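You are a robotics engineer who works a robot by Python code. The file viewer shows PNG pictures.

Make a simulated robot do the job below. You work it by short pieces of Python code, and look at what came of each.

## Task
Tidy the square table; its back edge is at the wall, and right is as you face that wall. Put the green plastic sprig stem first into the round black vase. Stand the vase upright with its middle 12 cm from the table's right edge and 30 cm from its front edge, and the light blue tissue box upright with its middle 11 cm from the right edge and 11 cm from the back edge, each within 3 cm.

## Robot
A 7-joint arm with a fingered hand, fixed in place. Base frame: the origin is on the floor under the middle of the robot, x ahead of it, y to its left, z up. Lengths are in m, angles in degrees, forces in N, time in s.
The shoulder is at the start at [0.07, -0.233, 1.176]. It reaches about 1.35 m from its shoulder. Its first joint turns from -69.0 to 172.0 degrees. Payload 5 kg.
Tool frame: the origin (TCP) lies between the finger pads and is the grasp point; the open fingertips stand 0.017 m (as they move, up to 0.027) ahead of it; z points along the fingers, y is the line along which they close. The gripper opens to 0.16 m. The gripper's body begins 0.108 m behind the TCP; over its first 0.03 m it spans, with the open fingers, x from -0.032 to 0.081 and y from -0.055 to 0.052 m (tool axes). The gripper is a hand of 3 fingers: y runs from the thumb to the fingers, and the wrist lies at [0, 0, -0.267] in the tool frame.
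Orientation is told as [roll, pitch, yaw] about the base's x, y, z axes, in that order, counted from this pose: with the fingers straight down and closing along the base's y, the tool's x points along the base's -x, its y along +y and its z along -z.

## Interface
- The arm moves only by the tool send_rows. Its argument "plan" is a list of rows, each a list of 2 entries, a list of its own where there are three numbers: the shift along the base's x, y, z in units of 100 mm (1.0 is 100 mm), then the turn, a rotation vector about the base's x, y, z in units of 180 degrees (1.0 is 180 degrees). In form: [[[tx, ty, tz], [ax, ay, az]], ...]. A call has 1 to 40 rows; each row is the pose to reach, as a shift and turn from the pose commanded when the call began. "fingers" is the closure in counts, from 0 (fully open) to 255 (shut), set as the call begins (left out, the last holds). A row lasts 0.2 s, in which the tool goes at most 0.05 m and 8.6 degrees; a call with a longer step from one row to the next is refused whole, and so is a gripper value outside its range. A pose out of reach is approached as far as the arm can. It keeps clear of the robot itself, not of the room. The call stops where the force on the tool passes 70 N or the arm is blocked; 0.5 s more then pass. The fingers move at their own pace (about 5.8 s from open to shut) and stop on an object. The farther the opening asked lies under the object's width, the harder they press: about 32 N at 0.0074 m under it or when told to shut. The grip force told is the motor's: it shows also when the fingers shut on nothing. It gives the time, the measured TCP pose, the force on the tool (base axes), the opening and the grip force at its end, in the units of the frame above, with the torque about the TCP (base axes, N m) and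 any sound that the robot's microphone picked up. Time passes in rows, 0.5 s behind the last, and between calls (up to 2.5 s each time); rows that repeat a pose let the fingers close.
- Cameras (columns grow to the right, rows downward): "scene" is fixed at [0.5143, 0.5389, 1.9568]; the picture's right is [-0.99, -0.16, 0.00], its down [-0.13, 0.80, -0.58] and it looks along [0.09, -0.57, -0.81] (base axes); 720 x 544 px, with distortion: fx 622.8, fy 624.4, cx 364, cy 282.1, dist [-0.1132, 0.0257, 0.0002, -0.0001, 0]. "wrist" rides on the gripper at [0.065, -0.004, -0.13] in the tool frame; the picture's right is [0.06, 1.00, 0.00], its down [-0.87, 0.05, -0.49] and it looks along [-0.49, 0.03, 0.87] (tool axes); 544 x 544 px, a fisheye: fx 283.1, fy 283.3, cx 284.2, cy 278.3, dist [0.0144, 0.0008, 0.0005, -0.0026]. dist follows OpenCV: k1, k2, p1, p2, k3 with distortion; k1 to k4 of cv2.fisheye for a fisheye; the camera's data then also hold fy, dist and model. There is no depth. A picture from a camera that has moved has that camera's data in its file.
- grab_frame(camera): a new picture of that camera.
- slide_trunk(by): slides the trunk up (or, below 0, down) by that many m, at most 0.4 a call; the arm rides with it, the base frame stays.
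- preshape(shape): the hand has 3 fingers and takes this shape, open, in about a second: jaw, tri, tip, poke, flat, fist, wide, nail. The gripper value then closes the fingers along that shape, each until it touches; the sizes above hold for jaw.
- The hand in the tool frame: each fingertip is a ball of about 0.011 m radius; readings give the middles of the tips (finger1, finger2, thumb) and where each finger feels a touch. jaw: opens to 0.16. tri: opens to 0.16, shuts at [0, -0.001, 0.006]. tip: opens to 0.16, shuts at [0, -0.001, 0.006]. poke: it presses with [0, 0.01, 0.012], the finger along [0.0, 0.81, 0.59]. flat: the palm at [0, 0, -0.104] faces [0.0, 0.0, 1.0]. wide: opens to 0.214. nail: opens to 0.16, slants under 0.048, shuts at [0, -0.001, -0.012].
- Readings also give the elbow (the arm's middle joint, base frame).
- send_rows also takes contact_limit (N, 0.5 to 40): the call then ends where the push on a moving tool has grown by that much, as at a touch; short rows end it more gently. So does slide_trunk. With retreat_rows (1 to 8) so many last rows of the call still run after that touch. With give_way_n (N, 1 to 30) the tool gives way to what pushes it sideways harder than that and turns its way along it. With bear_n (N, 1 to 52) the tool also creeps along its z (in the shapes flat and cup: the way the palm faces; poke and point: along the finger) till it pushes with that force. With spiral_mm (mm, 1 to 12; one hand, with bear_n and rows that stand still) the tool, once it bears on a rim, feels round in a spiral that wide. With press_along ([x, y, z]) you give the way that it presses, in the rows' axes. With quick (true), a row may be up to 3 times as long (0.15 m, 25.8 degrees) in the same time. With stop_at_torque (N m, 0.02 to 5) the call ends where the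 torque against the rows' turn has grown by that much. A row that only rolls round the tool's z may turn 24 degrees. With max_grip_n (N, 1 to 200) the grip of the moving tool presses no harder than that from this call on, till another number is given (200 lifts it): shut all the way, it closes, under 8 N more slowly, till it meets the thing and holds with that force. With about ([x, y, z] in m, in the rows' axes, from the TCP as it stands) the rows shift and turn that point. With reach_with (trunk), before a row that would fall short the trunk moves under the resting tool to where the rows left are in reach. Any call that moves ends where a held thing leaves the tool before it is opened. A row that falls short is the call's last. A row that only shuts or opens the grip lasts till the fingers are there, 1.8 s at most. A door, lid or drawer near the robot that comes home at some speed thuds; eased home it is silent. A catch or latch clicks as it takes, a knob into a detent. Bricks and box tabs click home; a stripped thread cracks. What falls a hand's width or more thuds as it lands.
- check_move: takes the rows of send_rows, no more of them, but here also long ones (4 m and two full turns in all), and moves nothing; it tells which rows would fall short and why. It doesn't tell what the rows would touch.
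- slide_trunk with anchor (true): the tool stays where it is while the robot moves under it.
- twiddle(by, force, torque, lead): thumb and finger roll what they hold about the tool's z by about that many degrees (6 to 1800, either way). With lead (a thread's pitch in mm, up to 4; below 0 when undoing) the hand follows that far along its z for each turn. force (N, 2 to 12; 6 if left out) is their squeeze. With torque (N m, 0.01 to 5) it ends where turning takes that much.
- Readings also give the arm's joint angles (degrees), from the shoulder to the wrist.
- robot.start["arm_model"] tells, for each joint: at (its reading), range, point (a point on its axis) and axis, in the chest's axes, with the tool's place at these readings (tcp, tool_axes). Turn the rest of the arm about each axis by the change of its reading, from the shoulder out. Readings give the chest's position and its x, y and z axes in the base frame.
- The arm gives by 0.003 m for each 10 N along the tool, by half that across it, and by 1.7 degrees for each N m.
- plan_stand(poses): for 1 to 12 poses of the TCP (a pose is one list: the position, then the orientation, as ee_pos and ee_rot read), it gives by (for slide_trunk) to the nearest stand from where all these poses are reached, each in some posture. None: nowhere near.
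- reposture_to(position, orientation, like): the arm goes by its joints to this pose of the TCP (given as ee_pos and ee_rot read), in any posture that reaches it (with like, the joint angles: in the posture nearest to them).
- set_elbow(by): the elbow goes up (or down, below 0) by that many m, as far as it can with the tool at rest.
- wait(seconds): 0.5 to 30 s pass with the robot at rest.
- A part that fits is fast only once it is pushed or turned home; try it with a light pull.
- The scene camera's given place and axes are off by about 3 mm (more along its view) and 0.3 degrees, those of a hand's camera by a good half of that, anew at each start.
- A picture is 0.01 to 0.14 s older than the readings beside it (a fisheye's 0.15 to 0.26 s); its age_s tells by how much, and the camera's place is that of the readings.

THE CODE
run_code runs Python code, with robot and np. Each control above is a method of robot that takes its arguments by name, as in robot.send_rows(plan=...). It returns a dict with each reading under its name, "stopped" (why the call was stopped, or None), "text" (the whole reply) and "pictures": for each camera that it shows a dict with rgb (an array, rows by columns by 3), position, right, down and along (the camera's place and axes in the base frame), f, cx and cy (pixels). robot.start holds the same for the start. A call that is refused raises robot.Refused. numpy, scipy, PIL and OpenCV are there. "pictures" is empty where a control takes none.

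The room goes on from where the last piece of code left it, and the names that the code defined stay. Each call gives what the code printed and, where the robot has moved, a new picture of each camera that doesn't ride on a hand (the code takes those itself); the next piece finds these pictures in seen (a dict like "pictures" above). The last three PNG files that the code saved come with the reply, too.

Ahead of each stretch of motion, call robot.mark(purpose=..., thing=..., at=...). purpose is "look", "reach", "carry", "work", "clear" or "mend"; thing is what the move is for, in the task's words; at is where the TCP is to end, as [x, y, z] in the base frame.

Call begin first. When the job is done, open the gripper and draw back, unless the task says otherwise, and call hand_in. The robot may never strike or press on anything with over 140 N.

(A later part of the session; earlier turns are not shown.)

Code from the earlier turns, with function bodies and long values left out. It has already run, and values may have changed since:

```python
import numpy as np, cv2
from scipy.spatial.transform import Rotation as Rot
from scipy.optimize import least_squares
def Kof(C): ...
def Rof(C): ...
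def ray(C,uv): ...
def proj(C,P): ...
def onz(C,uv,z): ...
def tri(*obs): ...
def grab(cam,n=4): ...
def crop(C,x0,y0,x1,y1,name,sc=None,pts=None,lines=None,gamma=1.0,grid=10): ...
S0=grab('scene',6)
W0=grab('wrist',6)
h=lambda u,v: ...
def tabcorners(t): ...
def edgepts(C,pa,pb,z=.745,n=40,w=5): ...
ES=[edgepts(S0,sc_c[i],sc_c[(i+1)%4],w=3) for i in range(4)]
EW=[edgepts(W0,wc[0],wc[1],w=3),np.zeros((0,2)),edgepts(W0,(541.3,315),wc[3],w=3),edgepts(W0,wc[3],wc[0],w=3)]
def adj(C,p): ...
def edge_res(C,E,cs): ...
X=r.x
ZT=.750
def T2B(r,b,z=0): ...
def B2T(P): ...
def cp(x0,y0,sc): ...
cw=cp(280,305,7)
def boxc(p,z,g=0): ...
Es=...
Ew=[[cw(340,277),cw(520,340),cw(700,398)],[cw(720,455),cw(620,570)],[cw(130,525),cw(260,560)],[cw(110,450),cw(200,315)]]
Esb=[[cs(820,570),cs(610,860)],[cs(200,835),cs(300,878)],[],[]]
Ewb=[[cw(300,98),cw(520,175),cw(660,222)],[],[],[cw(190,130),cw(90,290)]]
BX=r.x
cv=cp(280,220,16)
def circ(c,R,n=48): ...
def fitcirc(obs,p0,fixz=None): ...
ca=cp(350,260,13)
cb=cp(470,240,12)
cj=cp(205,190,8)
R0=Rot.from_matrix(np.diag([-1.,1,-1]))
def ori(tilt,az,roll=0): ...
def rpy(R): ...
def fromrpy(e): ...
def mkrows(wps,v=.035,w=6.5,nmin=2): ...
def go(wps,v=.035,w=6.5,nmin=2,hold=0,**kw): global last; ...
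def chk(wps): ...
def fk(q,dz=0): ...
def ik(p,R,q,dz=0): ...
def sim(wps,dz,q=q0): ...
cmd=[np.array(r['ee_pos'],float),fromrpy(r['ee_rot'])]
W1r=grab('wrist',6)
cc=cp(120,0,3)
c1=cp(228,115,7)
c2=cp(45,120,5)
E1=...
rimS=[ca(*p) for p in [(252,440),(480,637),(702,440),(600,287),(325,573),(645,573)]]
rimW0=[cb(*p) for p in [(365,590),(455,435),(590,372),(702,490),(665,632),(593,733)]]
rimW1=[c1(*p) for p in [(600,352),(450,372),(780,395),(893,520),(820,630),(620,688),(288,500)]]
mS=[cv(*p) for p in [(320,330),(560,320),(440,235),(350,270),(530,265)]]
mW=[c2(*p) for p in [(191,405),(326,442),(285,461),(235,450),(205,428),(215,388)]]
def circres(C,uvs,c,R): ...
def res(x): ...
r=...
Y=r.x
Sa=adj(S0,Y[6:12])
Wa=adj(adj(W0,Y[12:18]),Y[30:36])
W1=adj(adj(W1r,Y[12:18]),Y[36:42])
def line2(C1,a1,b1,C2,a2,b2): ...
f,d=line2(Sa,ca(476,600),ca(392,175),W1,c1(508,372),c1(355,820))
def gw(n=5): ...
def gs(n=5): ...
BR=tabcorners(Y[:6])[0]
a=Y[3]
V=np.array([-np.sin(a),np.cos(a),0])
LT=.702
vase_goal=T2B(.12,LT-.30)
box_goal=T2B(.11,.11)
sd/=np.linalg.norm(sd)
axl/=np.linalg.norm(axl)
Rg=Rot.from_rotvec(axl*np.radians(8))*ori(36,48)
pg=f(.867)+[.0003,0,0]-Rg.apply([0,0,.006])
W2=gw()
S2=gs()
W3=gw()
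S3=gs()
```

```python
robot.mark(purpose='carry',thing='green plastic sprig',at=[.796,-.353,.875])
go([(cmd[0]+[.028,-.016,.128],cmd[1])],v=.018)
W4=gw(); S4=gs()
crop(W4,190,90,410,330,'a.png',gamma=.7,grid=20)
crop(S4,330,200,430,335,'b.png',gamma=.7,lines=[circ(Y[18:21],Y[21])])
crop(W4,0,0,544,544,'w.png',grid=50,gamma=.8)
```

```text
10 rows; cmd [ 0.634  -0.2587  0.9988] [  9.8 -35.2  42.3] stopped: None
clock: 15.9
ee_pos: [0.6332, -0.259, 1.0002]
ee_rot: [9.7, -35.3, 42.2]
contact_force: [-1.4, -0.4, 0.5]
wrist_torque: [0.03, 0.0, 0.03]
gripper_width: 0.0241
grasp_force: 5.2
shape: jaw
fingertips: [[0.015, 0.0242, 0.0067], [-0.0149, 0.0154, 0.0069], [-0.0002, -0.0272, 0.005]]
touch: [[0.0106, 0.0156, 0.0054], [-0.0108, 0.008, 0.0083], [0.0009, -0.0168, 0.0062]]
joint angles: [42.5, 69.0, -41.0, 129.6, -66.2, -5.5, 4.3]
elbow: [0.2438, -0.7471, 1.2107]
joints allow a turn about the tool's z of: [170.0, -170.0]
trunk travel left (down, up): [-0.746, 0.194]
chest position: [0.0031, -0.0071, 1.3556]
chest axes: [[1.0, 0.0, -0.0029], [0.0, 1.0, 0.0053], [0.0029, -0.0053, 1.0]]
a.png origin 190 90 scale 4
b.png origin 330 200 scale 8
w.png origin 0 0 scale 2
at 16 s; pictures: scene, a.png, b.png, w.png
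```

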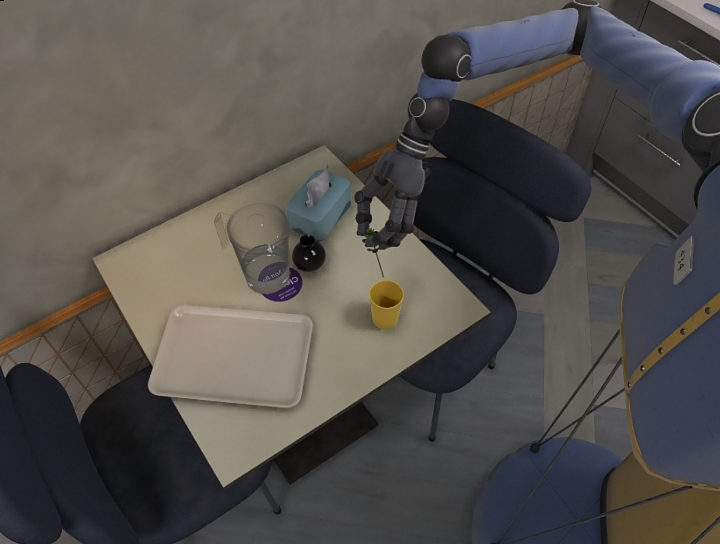

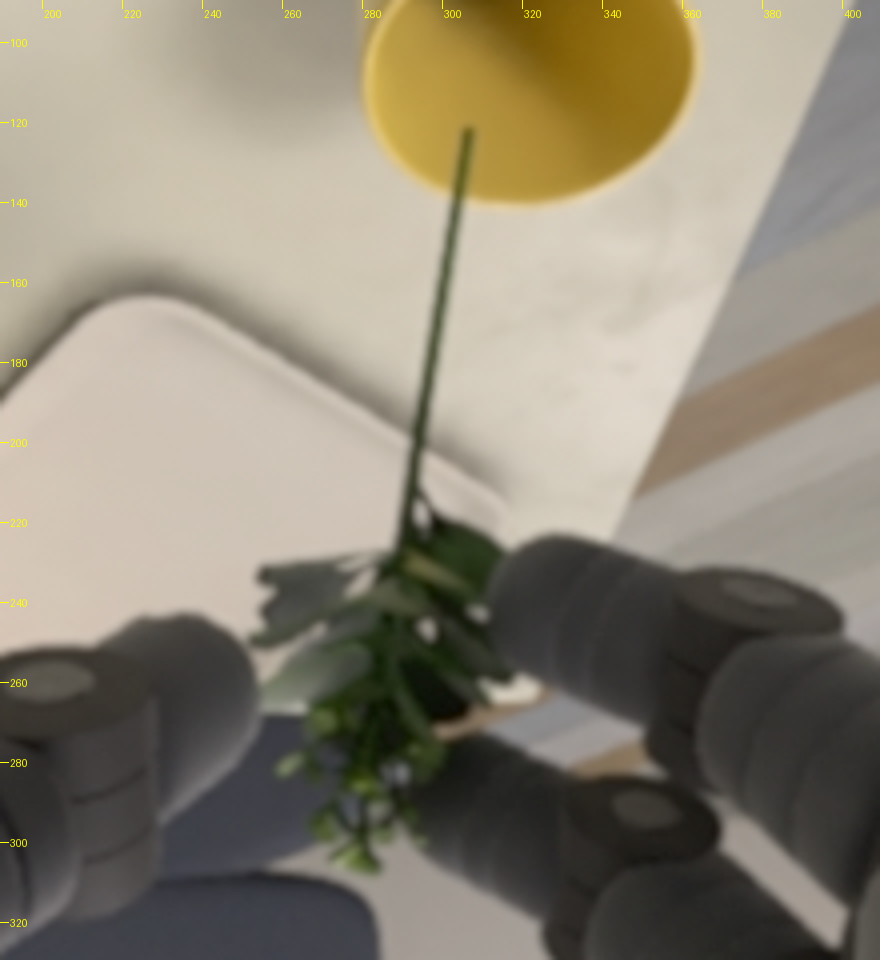

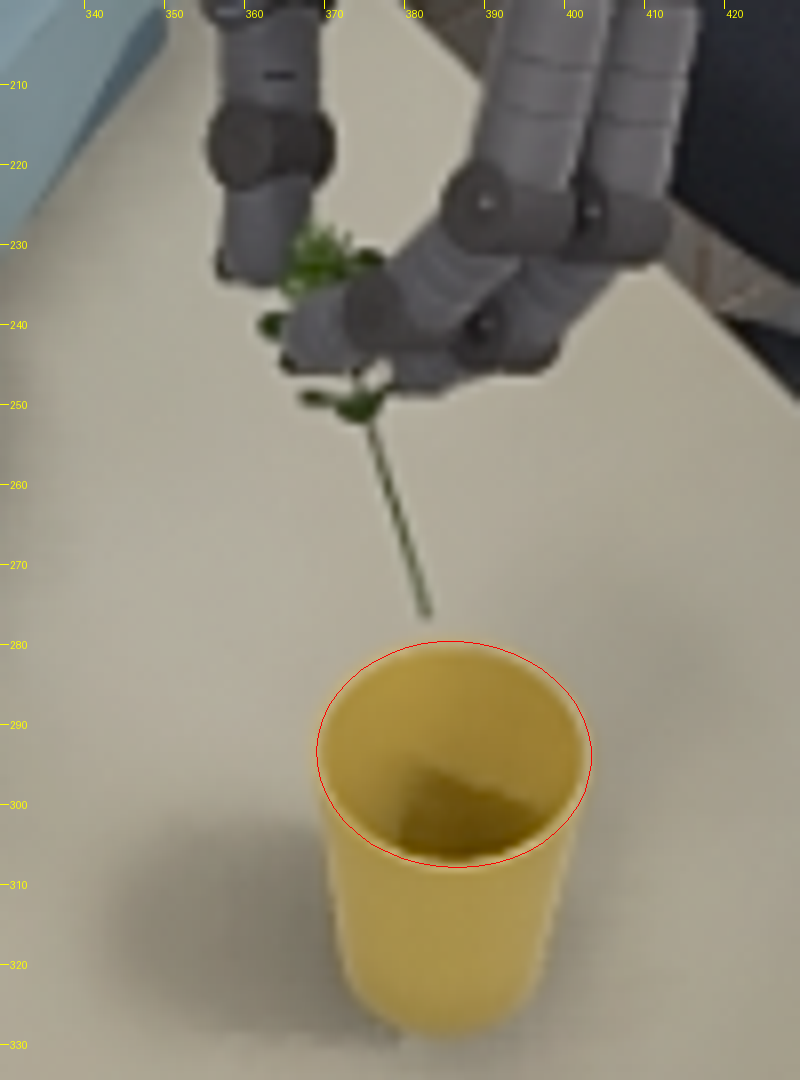

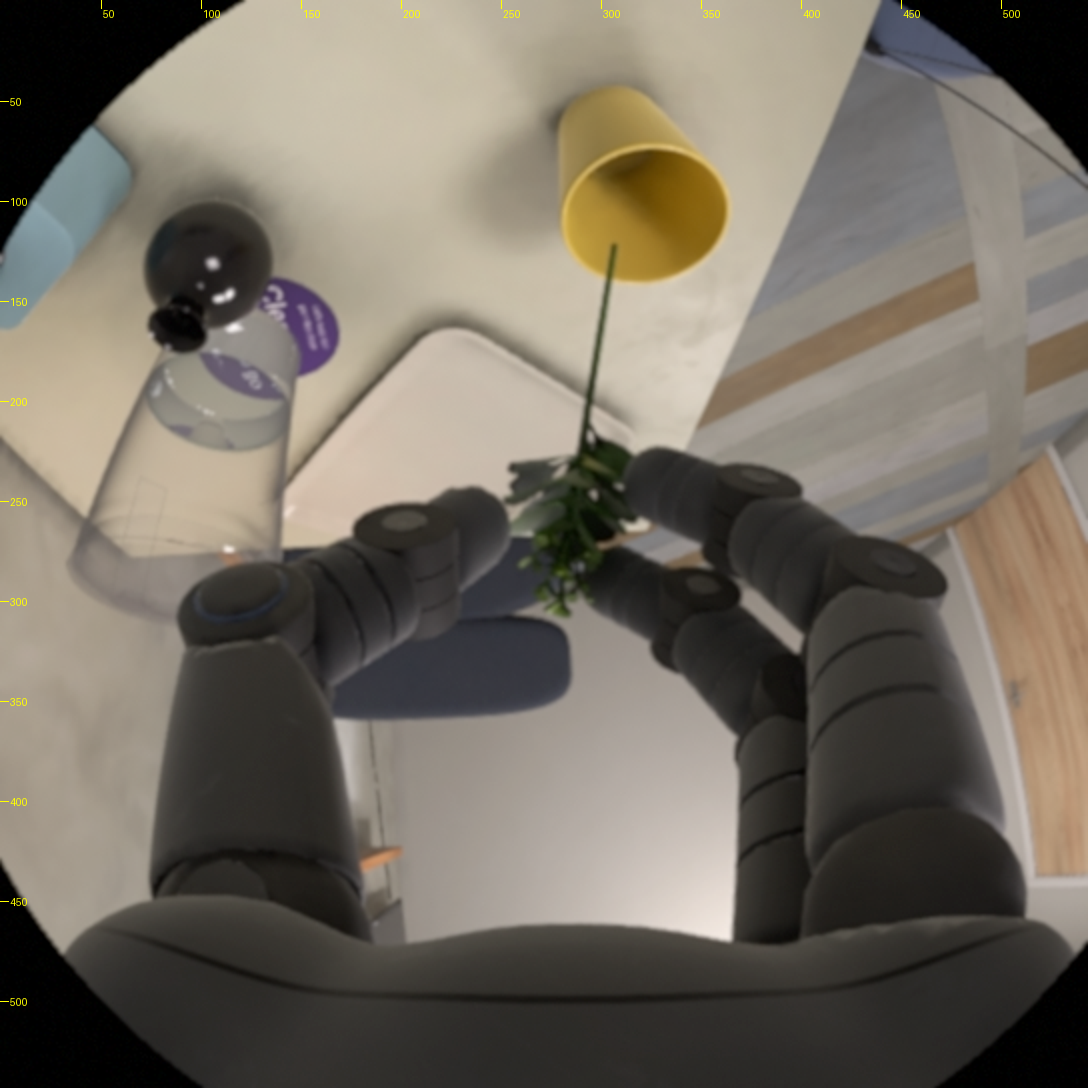

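```python
c3=cp(190,90,4); c4=cp(330,200,8)
E,e=tri((W4,c3(468,128)),(S4,c4(427,617))); print(E,e)
g,d=line2(S4,c4(427,617),c4(371,430),W4,c3(468,128),c3(404,540)); print(d,g(.995))
pm=np.array(last['ee_pos']); Rm=fromrpy(last['ee_rot'])
Et=Rm.inv().apply(E-pm); dt=Rm.inv().apply(d); print('tool',Et,dt)
print('mouth',tri((W4,h(177,325)),(S4,cv(440,327)),(W1,c2(258,424))))
# knuckles (near faces in the wrist picture, on plane tool x = const)
def ontool(C,uv,x,pm,Rm):
    o=Rm.inv().apply(C['position']-pm); dd=Rm.inv().apply(ray(C,uv)); return o+dd*(x-o[0])/dd[0]
print('thumb',ontool(W4,h(403,521),.014,pm,Rm),ontool(W4,h(240,590),.014,pm,Rm),'finger',ontool(W4,h(760,476),.029,pm,Rm),ontool(W4,h(890,560),.029,pm,Rm))
p1=np.array([0.5694,-0.288,0.9415]);R1=fromrpy([0.2,-44.8,47.6])
print('thumb',ontool(W1,h(323,519),.014,p1,R1),ontool(W1,h(178,605),.014,p1,R1),'finger',ontool(W1,h(846,490),.029,p1,R1),ontool(W1,h(960,582),.029,p1,R1))
p1=np.array(robot.start['ee_pos']);R1=R0
print('thumb',ontool(Wa,h(215,517),.014,p1,R1),ontool(Wa,h(188,602),.014,p1,R1),'finger',ontool(Wa,h(922,505),.029,p1,R1),ontool(Wa,h(974,586),.029,p1,R1))
# jug fit: cone silhouettes + rim + base
jobs=[(Sa,[cj(*p) for p in [(235,490),(285,620),(335,745),(669,430),(672,600)]]),(W1,[c2(*p) for p in [(195,470),(130,640),(65,860),(566,380),(545,520),(527,660)]]),(W4,[h(*p) for p in [(146,385),(110,465),(82,530),(295,380),(288,460),(283,520)]])]
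jr=[(Sa,[cj(*p) for p in [(178,300),(255,160),(440,100),(620,170)]]),(W4,[h(*p) for p in [(68,565),(100,597),(160,616)]])]
jb=[cj(*p) for p in [(345,770),(410,820),(500,832),(600,795),(680,700)]]
def res(p):
    out=[]
    for C,uvs in jobs:
        for uv in uvs:
            t=np.linspace(.1,1.7,3000); P=C['position']+t[:,None]*ray(C,uv)
            out.append((np.linalg.norm(P[:,:2]-p[:2],axis=1)-(p[2]+p[3]*(P[:,2]-.75))).min())
    for C,uvs in jr: out+=list(circres(C,uvs,[*p[:2],p[4]],p[5])*.0015)
    out+=list(circres(Sa,jb,[*p[:2],.753],p[2])*.001)
    return np.array(out)
r=least_squares(res,[.888,-.293,.05,.08,.945,.068],x_scale=.01); JG=r.x; print('jug',JG,(r.fun*1000).round(1))
print('spout',onz(Sa,(291,231),JG[4]))
crop(W4,0,50,190,330,'a.png',gamma=.7,grid=20,lines=[circ([*JG[:2],JG[4]],JG[5]),circ([*Y[22:24],Y[25]],Y[26])],pts=[onz(Sa,(291,231),JG[4])])
```

```text
[ 0.6058 -0.2438  0.8841] [array([ 0.8, -0.5]), array([-0.3, -0.1])]
[ 0.2393 -0.089   0.9669] [ 0.633 -0.255  0.995]
tool [0.0753 0.0143 0.0926] [-0.6546 -0.1019 -0.7491]
mouth (array([ 0.7987, -0.3518,  0.8411]), [array([ 0.7, -0.1]), array([-0. , -0.1]), array([-0.5, -0. ])])
thumb [ 0.014  -0.0339 -0.0292] [ 0.014  -0.0567 -0.0583] finger [ 0.029   0.0374 -0.0299] [ 0.029   0.0499 -0.0622]
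thumb [ 0.014  -0.0521 -0.0262] [ 0.014  -0.0674 -0.0619] finger [ 0.029   0.0589 -0.0284] [ 0.029   0.0642 -0.065 ]
thumb [ 0.014  -0.0821 -0.0274] [ 0.014  -0.0679 -0.061 ] finger [ 0.029   0.0773 -0.0315] [ 0.029   0.0667 -0.066 ]
jug [ 0.8915 -0.2972  0.0516  0.0744  0.9447  0.0664] [ 0.3  0.9  0.9  1.4  0.3 -0.3  0.3 -0.  -0.5  0.1  0.3 -1.6 -1.7  0.3 -1.3  0.1 -0.3 -1.8 -1.9 -2.  -1.3  3.4  1.5 -1.   0.8  0.5  0.1 -0.4  1. ]
spout [ 0.8114 -0.2875  0.9447]
a.png origin 0 50 scale 3
at 16 s; pictures: a.png
```

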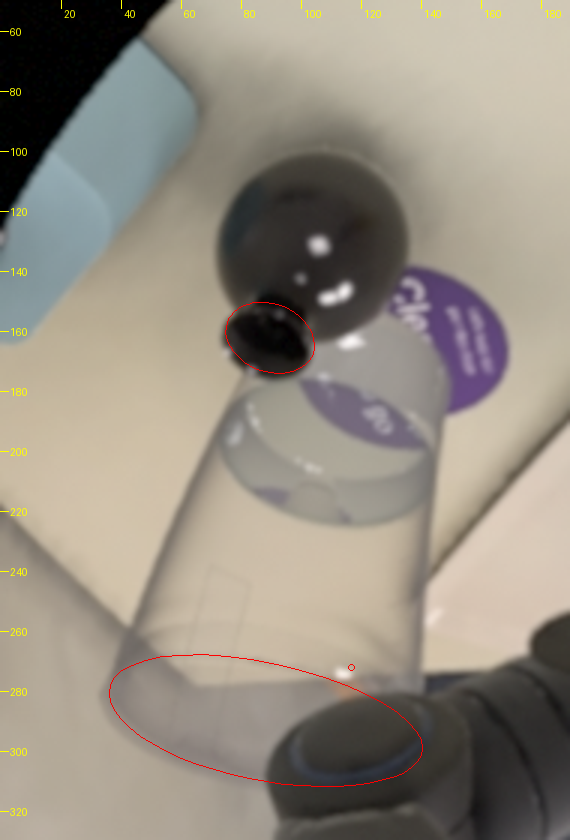

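```python
def resb(p): return np.r_[edge_res(Sa,Es,boxc(p,p[5])),edge_res(Wa,Ew,boxc(p,p[5])),edge_res(Sa,Esb,boxc(p,ZT,p[6])),edge_res(Wa,Ewb,boxc(p,ZT,p[6]))]
ZT=.7505; BX=least_squares(resb,BX,x_scale=.01).x; print('box',BX)
def handpts(op):
    t=op/2+.011; S=[]
    mid=np.interp(t,[.011,.027,.05,.091],[.048,.057,.0675,.069])
    for x,s in ((0,-1),(.015,1),(-.015,1)):
        ch=[np.array(c) for c in [(x,s*t,.006,.012),(x,s*(.036+.75*(t-.027)),-.028,.015),(x,s*mid,-.061,.015),(x,s*.035,-.11,.016)]]
        for A,B in zip(ch[:-1],ch[1:]): S+=list(np.linspace(A,B,6))
    for y in (-.025,0,.025): S+=[(0,y,-.135,.036)]
    for y in (-.015,.015): S+=[(.065,y,-.128,.024)]
    for z in np.arange(-.17,-.32,-.03): S+=[(0,0,z,.04)]
    return np.array(S)
def sdbox(P,c,an,hx,hy,z0,z1,rr=.012):
    l=np.array([np.cos(an),np.sin(an)]); w=np.array([l[1],-l[0]]); d=P[:,:2]-c
    q=np.stack([np.abs(d@l)-hx+rr,np.abs(d@w)-hy+rr],1); d2=np.linalg.norm(np.maximum(q,0),axis=1)+np.minimum(q.max(1),0)-rr
    q=np.stack([d2,P[:,2]-z1],1); return np.linalg.norm(np.maximum(q,0),axis=1)+np.minimum(q.max(1),0)
def clear(p,R,op):
    H=handpts(op); P=R.apply(H[:,:3])+p; r=H[:,3]
    q=np.stack([np.linalg.norm(P[:,:2]-JG[:2],axis=1)-(JG[2]+.002+JG[3]*(np.minimum(P[:,2],.945)-.75)),P[:,2]-.955],1)
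    jug=np.linalg.norm(np.maximum(q,0),axis=1)+np.minimum(q.max(1),0)
    sp=np.linalg.norm(P-[.83,-.29,.935],axis=1)-.025
    return {k:round(float((v-r).min()),3) for k,v in dict(jug=jug,spout=sp,box=sdbox(P,BX[:2],BX[2],BX[3]/2,BX[4]/2,.75,BX[5]),tissue=sdbox(P,BX[:2],BX[2],.05,.013,.75,.897),table=P[:,2]-.7505,wall=(P-BR)@V).items()}
def align(R,dt,target=[0,0,1]):
    d=R.apply(dt); ax=np.cross(d,target); return Rot.from_rotvec(ax/np.linalg.norm(ax)*np.arccos(d@target))*R
M=np.array([.7987,-.3515,.8412])
Ri=align(ori(41,36),dt); print(rpy(Ri))
for z in (.855,.83,.81,.78,.756): print(z,clear(np.array([*M[:2],z])-Ri.apply(Et),Ri,.03),clear(np.array([*M[:2],z])-Ri.apply(Et),Ri,.06))
for tl in (30,40,50):
  for az in (0,15,30,45): print('vase',tl,az,clear(np.array([*M[:2],.783])-ori(tl,az).apply([0,0,.004]),ori(tl,az),.10))
pi_=M+[0,0,.014]-Ri.apply(Et)
wps=[(pi_+[-.02,.008,.022],Ri),(pi_,Ri)]
print(pi_,robot.check_move(plan=mkrows(wps))['text'])
```

```text
box [ 0.8069 -0.5137  1.2186  0.1624  0.1028  0.8266 -0.0006]
[ -7.7444 -40.889   41.0795]
0.855 {'jug': 0.029, 'spout': 0.03, 'box': 0.144, 'tissue': 0.107, 'table': 0.196, 'wall': 0.277} {'jug': 0.033, 'spout': 0.029, 'box': 0.143, 'tissue': 0.099, 'table': 0.194, 'wall': 0.271}
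0.83 {'jug': 0.022, 'spout': 0.017, 'box': 0.12, 'tissue': 0.091, 'table': 0.171, 'wall': 0.277} {'jug': 0.028, 'spout': 0.017, 'box': 0.119, 'tissue': 0.083, 'table': 0.169, 'wall': 0.271}
0.81 {'jug': 0.023, 'spout': 0.014, 'box': 0.102, 'tissue': 0.079, 'table': 0.151, 'wall': 0.277} {'jug': 0.029, 'spout': 0.014, 'box': 0.1, 'tissue': 0.071, 'table': 0.149, 'wall': 0.271}
0.78 {'jug': 0.025, 'spout': 0.023, 'box': 0.077, 'tissue': 0.059, 'table': 0.121, 'wall': 0.277} {'jug': 0.031, 'spout': 0.024, 'box': 0.073, 'tissue': 0.053, 'table': 0.119, 'wall': 0.271}
0.756 {'jug': 0.027, 'spout': 0.037, 'box': 0.059, 'tissue': 0.044, 'table': 0.097, 'wall': 0.277} {'jug': 0.033, 'spout': 0.039, 'box': 0.054, 'tissue': 0.038, 'table': 0.095, 'wall': 0.271}
vase 30 0 {'jug': 0.011, 'spout': 0.05, 'box': -0.003, 'tissue': 0.044, 'table': 0.011, 'wall': 0.283}
vase 30 15 {'jug': 0.027, 'spout': 0.061, 'box': -0.012, 'tissue': 0.035, 'table': 0.011, 'wall': 0.273}
vase 30 30 {'jug': 0.043, 'spout': 0.07, 'box': -0.008, 'tissue': 0.026, 'table': 0.011, 'wall': 0.266}
vase 30 45 {'jug': 0.041, 'spout': 0.078, 'box': 0.0, 'tissue': 0.028, 'table': 0.011, 'wall': 0.255}
vase 40 0 {'jug': 0.012, 'spout': 0.067, 'box': -0.003, 'tissue': 0.044, 'table': 0.009, 'wall': 0.282}
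vase 40 15 {'jug': 0.028, 'spout': 0.078, 'box': -0.011, 'tissue': 0.038, 'table': 0.009, 'wall': 0.273}
vase 40 30 {'jug': 0.044, 'spout': 0.088, 'box': -0.014, 'tissue': 0.025, 'table': 0.009, 'wall': 0.267}
vase 40 45 {'jug': 0.04, 'spout': 0.097, 'box': -0.009, 'tissue': 0.022, 'table': 0.009, 'wall': 0.255}
vase 50 0 {'jug': 0.013, 'spout': 0.081, 'box': -0.002, 'tissue': 0.044, 'table': 0.008, 'wall': 0.282}
vase 50 15 {'jug': 0.029, 'spout': 0.092, 'box': -0.01, 'tissue': 0.04, 'table': 0.008, 'wall': 0.273}
vase 50 30 {'jug': 0.045, 'spout': 0.101, 'box': -0.021, 'tissue': 0.025, 'table': 0.008, 'wall': 0.267}
vase 50 45 {'jug': 0.04, 'spout': 0.11, 'box': -0.017, 'tissue': 0.017, 'table': 0.008, 'wall': 0.255}
[ 0.7965 -0.3556  0.9753] every row is in reach
fingertips at the last pose, as now bent (base frame): [[0.776, -0.341, 0.96], [0.799, -0.333, 0.98], [0.813, -0.375, 0.976]]
at 16 s; pictures: scene
```

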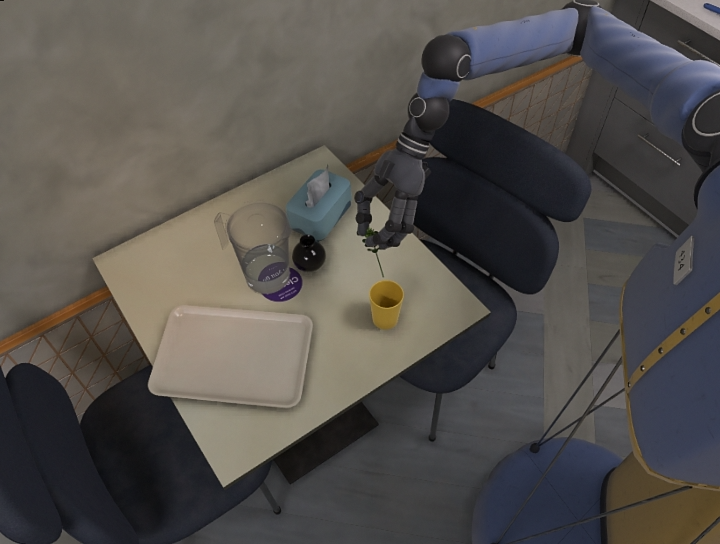

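```python
go(wps,v=.022,w=4)
W5=gw(); S5=gs()
u,v=proj(W5,M)[0].astype(int)
crop(W5,u-60,v-60,u+60,v+100,'a.png',gamma=.45,grid=20,lines=[circ(M,.0173)],pts=[M,M+[0,0,.014],M+[0,0,.05],M+[0,0,.09]])
crop(S5,270,175,340,275,'b.png',gamma=.55,lines=[circ(M,.0173)],pts=[M,M+[0,0,.014],M+[0,0,.05],M+[0,0,.09]])
crop(W5,0,0,544,544,'w.png',grid=50,gamma=.8,pts=[[.8114,-.2875,.9447]])
```

```text
12 rows; cmd [ 0.7965 -0.3556  0.9753] [ -7.7 -40.9  41.1] stopped: None
clock: 18.7
ee_pos: [0.7964, -0.3559, 0.9753]
ee_rot: [-7.3, -40.8, 40.8]
contact_force: [-0.2, 0.1, -0.2]
wrist_torque: [0.03, 0.0, 0.04]
gripper_width: 0.0247
grasp_force: 5.3
shape: jaw
fingertips: [[0.015, 0.0242, 0.0067], [-0.0158, 0.0141, 0.0058], [-0.0002, -0.0272, 0.005]]
touch: [[0.0109, 0.0169, 0.0047], [-0.0111, 0.0082, 0.0078], [0.0006, -0.0168, 0.0066]]
joint angles: [41.5, 65.9, -41.9, 115.2, -56.4, -20.2, -9.3]
elbow: [0.2567, -0.7374, 1.1881]
joints allow a turn about the tool's z of: [190.0, -160.0]
trunk travel left (down, up): [-0.746, 0.194]
chest position: [0.0039, -0.0069, 1.3557]
chest axes: [[1.0, 0.0, -0.0033], [0.0, 1.0, 0.0055], [0.0033, -0.0055, 1.0]]
a.png origin 247 50 scale 6
b.png origin 270 175 scale 11
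w.png origin 0 0 scale 2
at 19 s; pictures: scene, a.png, b.png, w.png
```

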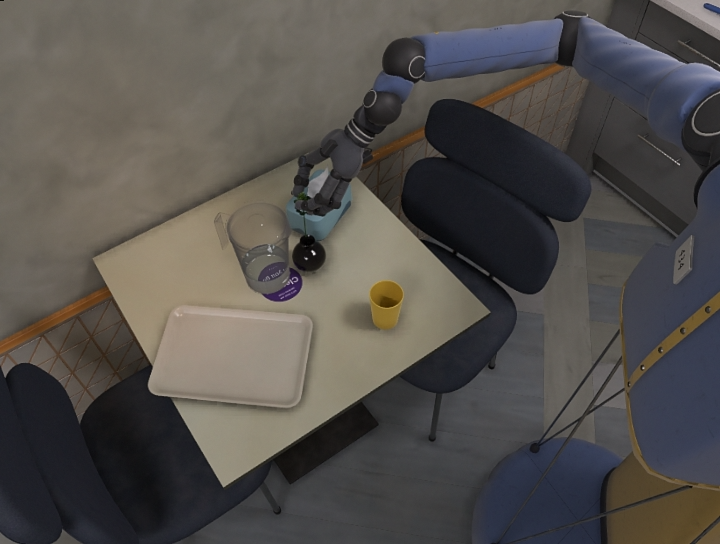

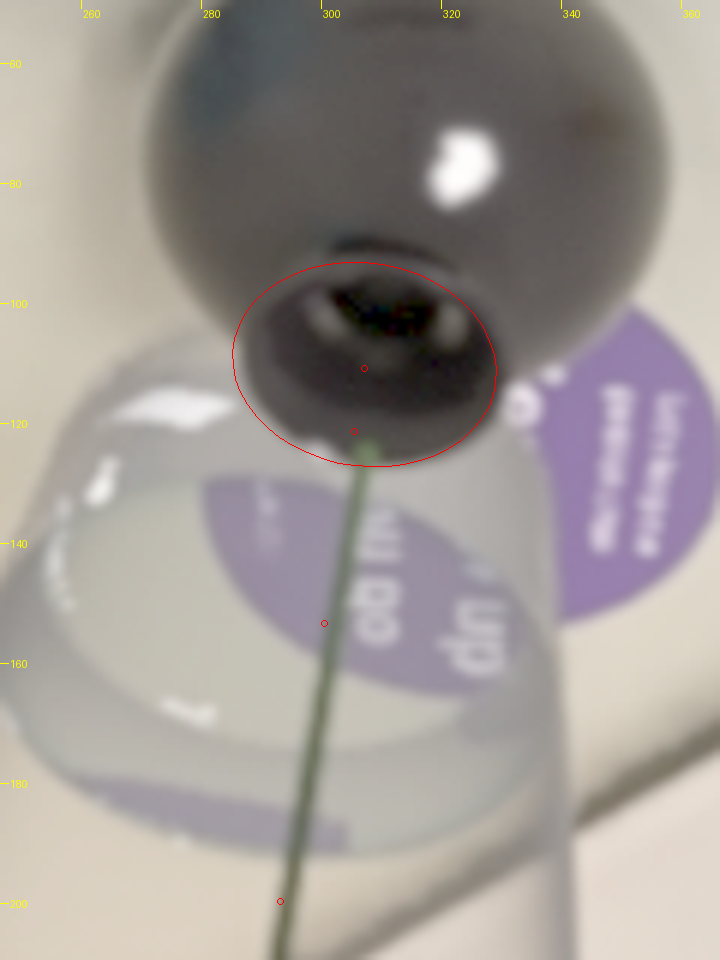

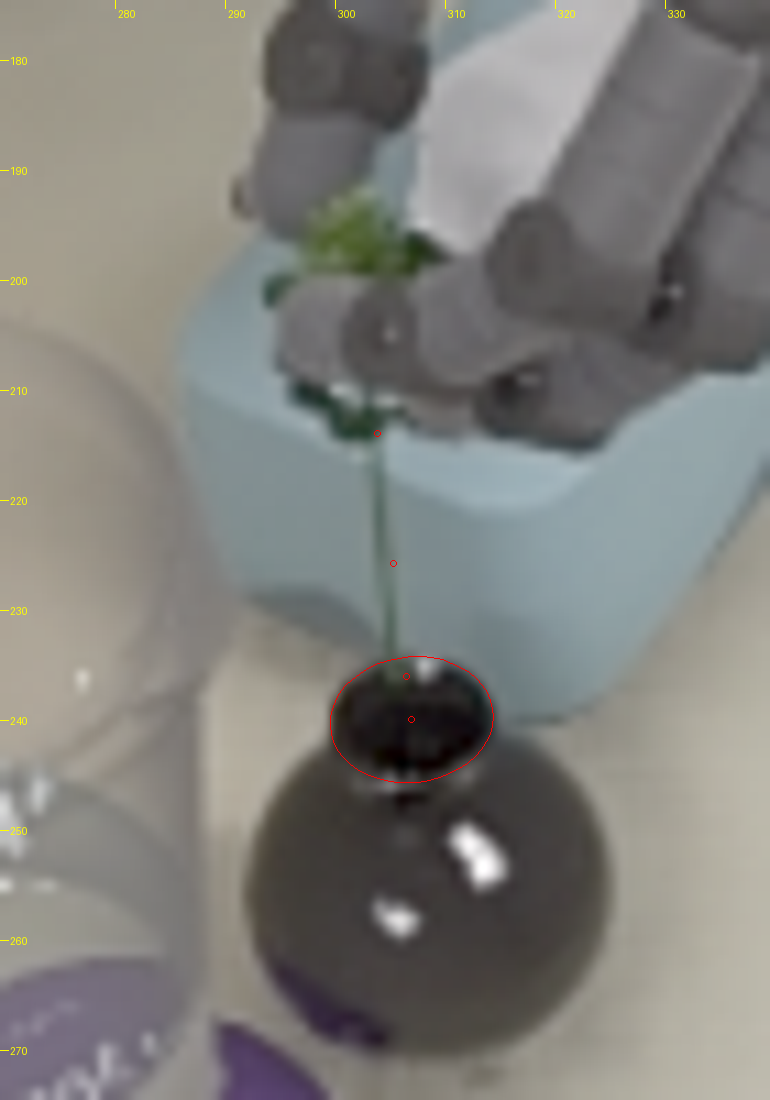

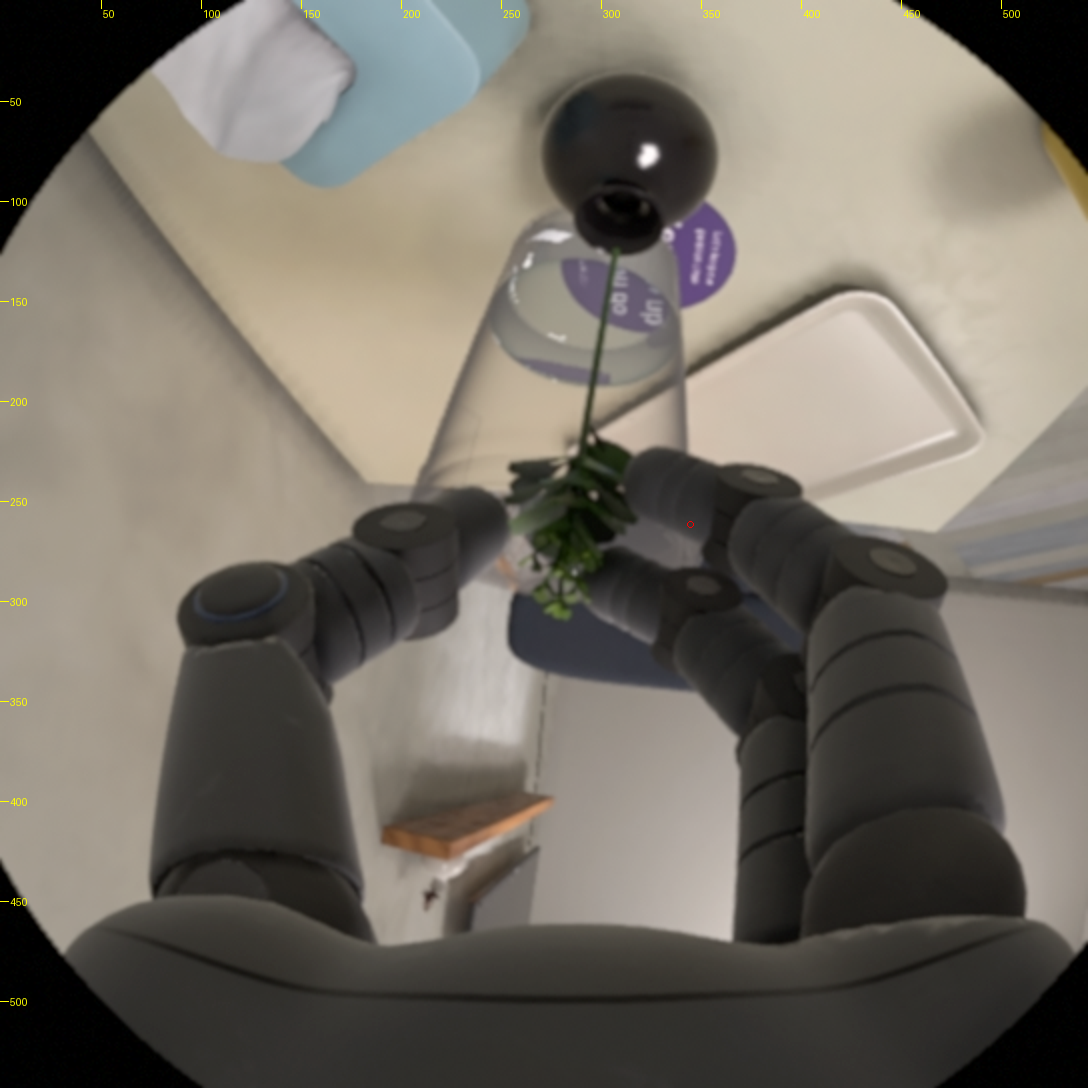

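```python
c5=cp(247,50,6); c6=cp(270,175,11)
g,d=line2(S5,c6(391,655),c6(377,455),W5,c5(368,445),c5(280,950)); print(d,g(.856),g(.92))
M2,e=tri((S5,c6(411,720)),(W5,c5(371,363))); print(M2,e)
off=M2-g(.856); off[2]=0; off2=M2-g(.91); off2[2]=0; print(off,off2)
p=cmd[0].copy()
go([(p+off+[0,0,-.012],Ri),(p+off2+[0,0,-.08],Ri)],v=.008,contact_limit=2.5)
W6=gw(); S6=gs()
crop(W6,190,70,410,320,'a.png',gamma=.5,grid=20)
crop(S6,265,185,345,285,'b.png',gamma=.55)
```

```text
[-0.0231 -0.0366  0.9991] [ 0.8006 -0.3477  0.856 ] [ 0.7991 -0.3501  0.92  ]
[ 0.7983 -0.3514  0.8407] [array([0.2, 0.1]), array([-0.6,  0.4])]
[-0.0024 -0.0037  0.    ] [-0.0011 -0.0017  0.    ]
13 rows; cmd [ 0.7954 -0.3573  0.8953] [ -7.7 -40.9  41.1] stopped: None
clock: 22.5
ee_pos: [0.7929, -0.3567, 0.8966]
ee_rot: [-7.5, -41.0, 40.7]
contact_force: [-0.2, 0.1, -0.5]
wrist_torque: [-0.03, 0.0, -0.01]
gripper_width: 0.0247
grasp_force: 4.9
shape: jaw
fingertips: [[0.015, 0.0242, 0.0067], [-0.0158, 0.0141, 0.0058], [-0.0002, -0.0272, 0.005]]
touch: [[0.0117, 0.0161, 0.0046], [-0.0109, 0.0084, 0.0081], [0.0007, -0.0169, 0.0065]]
joint angles: [35.2, 65.0, -43.7, 112.3, -47.9, -21.8, -16.3]
elbow: [0.2419, -0.7315, 1.1603]
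joints allow a turn about the tool's z of: [200.0, -160.0]
trunk travel left (down, up): [-0.746, 0.194]
chest position: [0.0038, -0.0068, 1.3557]
chest axes: [[1.0, 0.0, -0.0033], [0.0, 1.0, 0.0055], [0.0033, -0.0055, 1.0]]
a.png origin 190 70 scale 4
b.png origin 265 185 scale 11
at 23 s; pictures: scene, a.png, b.png
```

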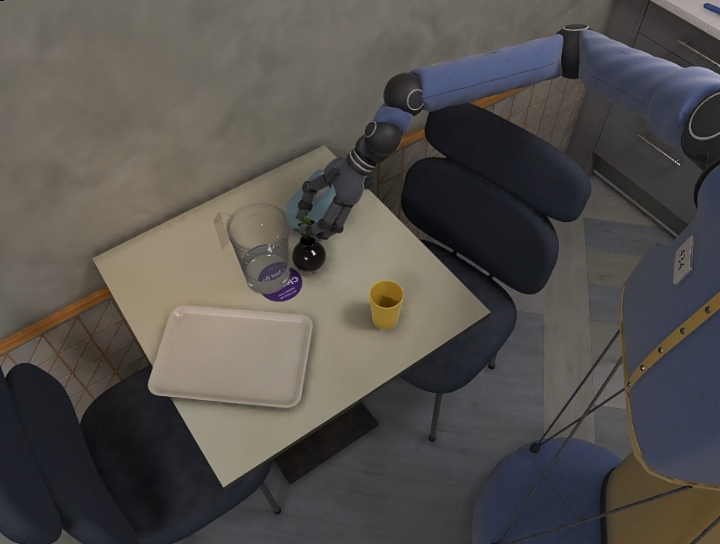

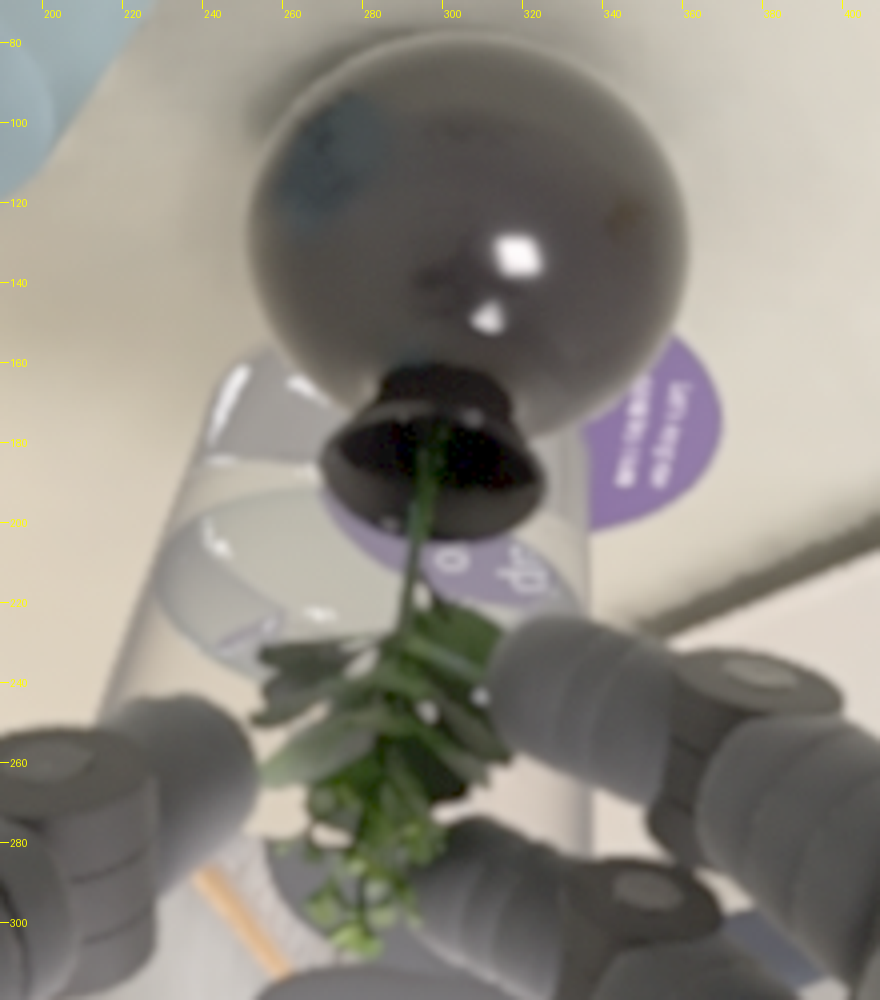

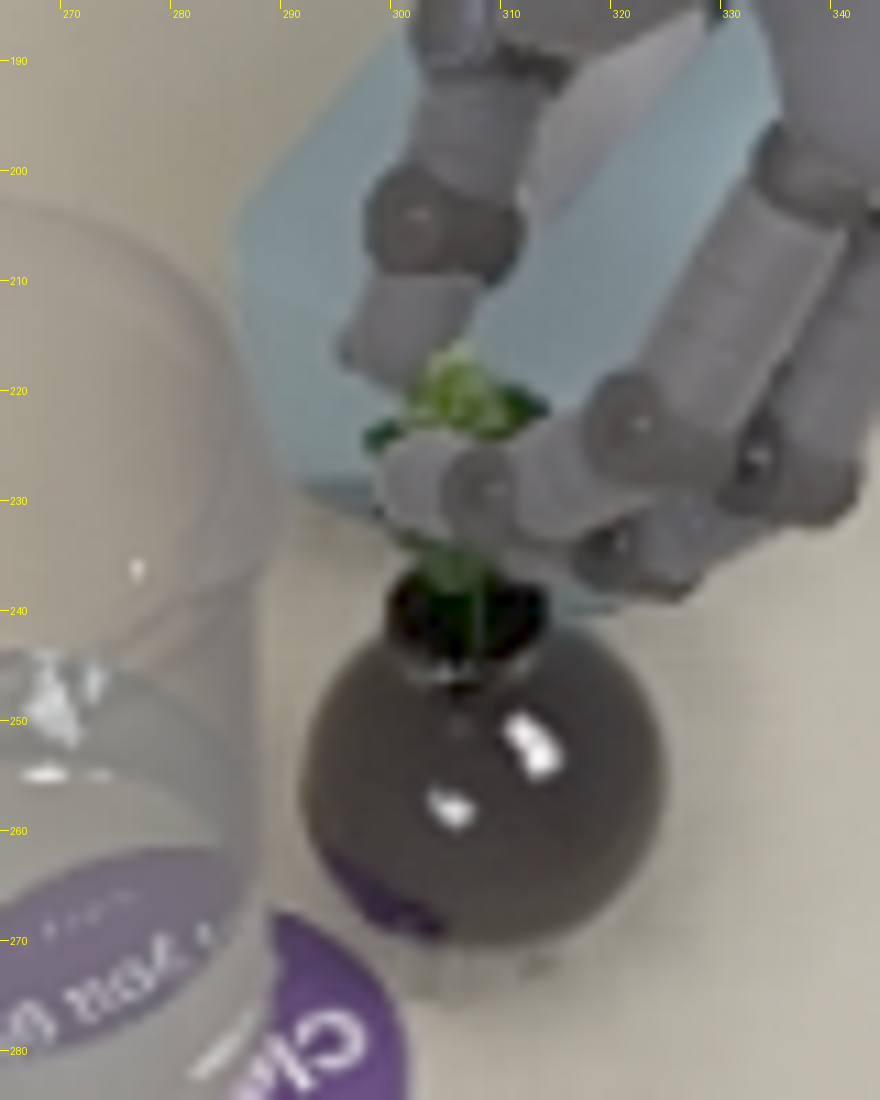

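```python
go([(cmd[0]+[.002,.002,-.017],Ri)],v=.004,contact_limit=1.5)
W7=gw(); S7=gs()
crop(W7,190,90,410,330,'a.png',gamma=.5,grid=20)
crop(S7,265,185,345,285,'b.png',gamma=.55)
```

```text
7 rows; cmd [ 0.7974 -0.3553  0.8783] [ -7.7 -40.9  41.1] stopped: None
clock: 24.4
ee_pos: [0.7964, -0.3544, 0.8796]
ee_rot: [-7.5, -41.0, 40.7]
contact_force: [-0.2, -0.2, -1.2]
wrist_torque: [-0.01, 0.0, 0.02]
gripper_width: 0.0247
grasp_force: 5.3
shape: jaw
fingertips: [[0.015, 0.0242, 0.0067], [-0.0158, 0.0141, 0.0058], [-0.0002, -0.0272, 0.005]]
touch: [[0.0111, 0.0161, 0.0049], [-0.0114, 0.0083, 0.0085], [0.0009, -0.0169, 0.0061]]
joint angles: [34.2, 64.1, -44.2, 111.1, -46.4, -22.2, -17.9]
elbow: [0.2436, -0.7288, 1.1508]
joints allow a turn about the tool's z of: [200.0, -160.0]
trunk travel left (down, up): [-0.746, 0.194]
chest position: [0.0037, -0.0068, 1.3557]
chest axes: [[1.0, 0.0, -0.0032], [0.0, 1.0, 0.0054], [0.0032, -0.0054, 1.0]]
a.png origin 190 90 scale 4
b.png origin 265 185 scale 11
at 24 s; pictures: scene, a.png, b.png
```

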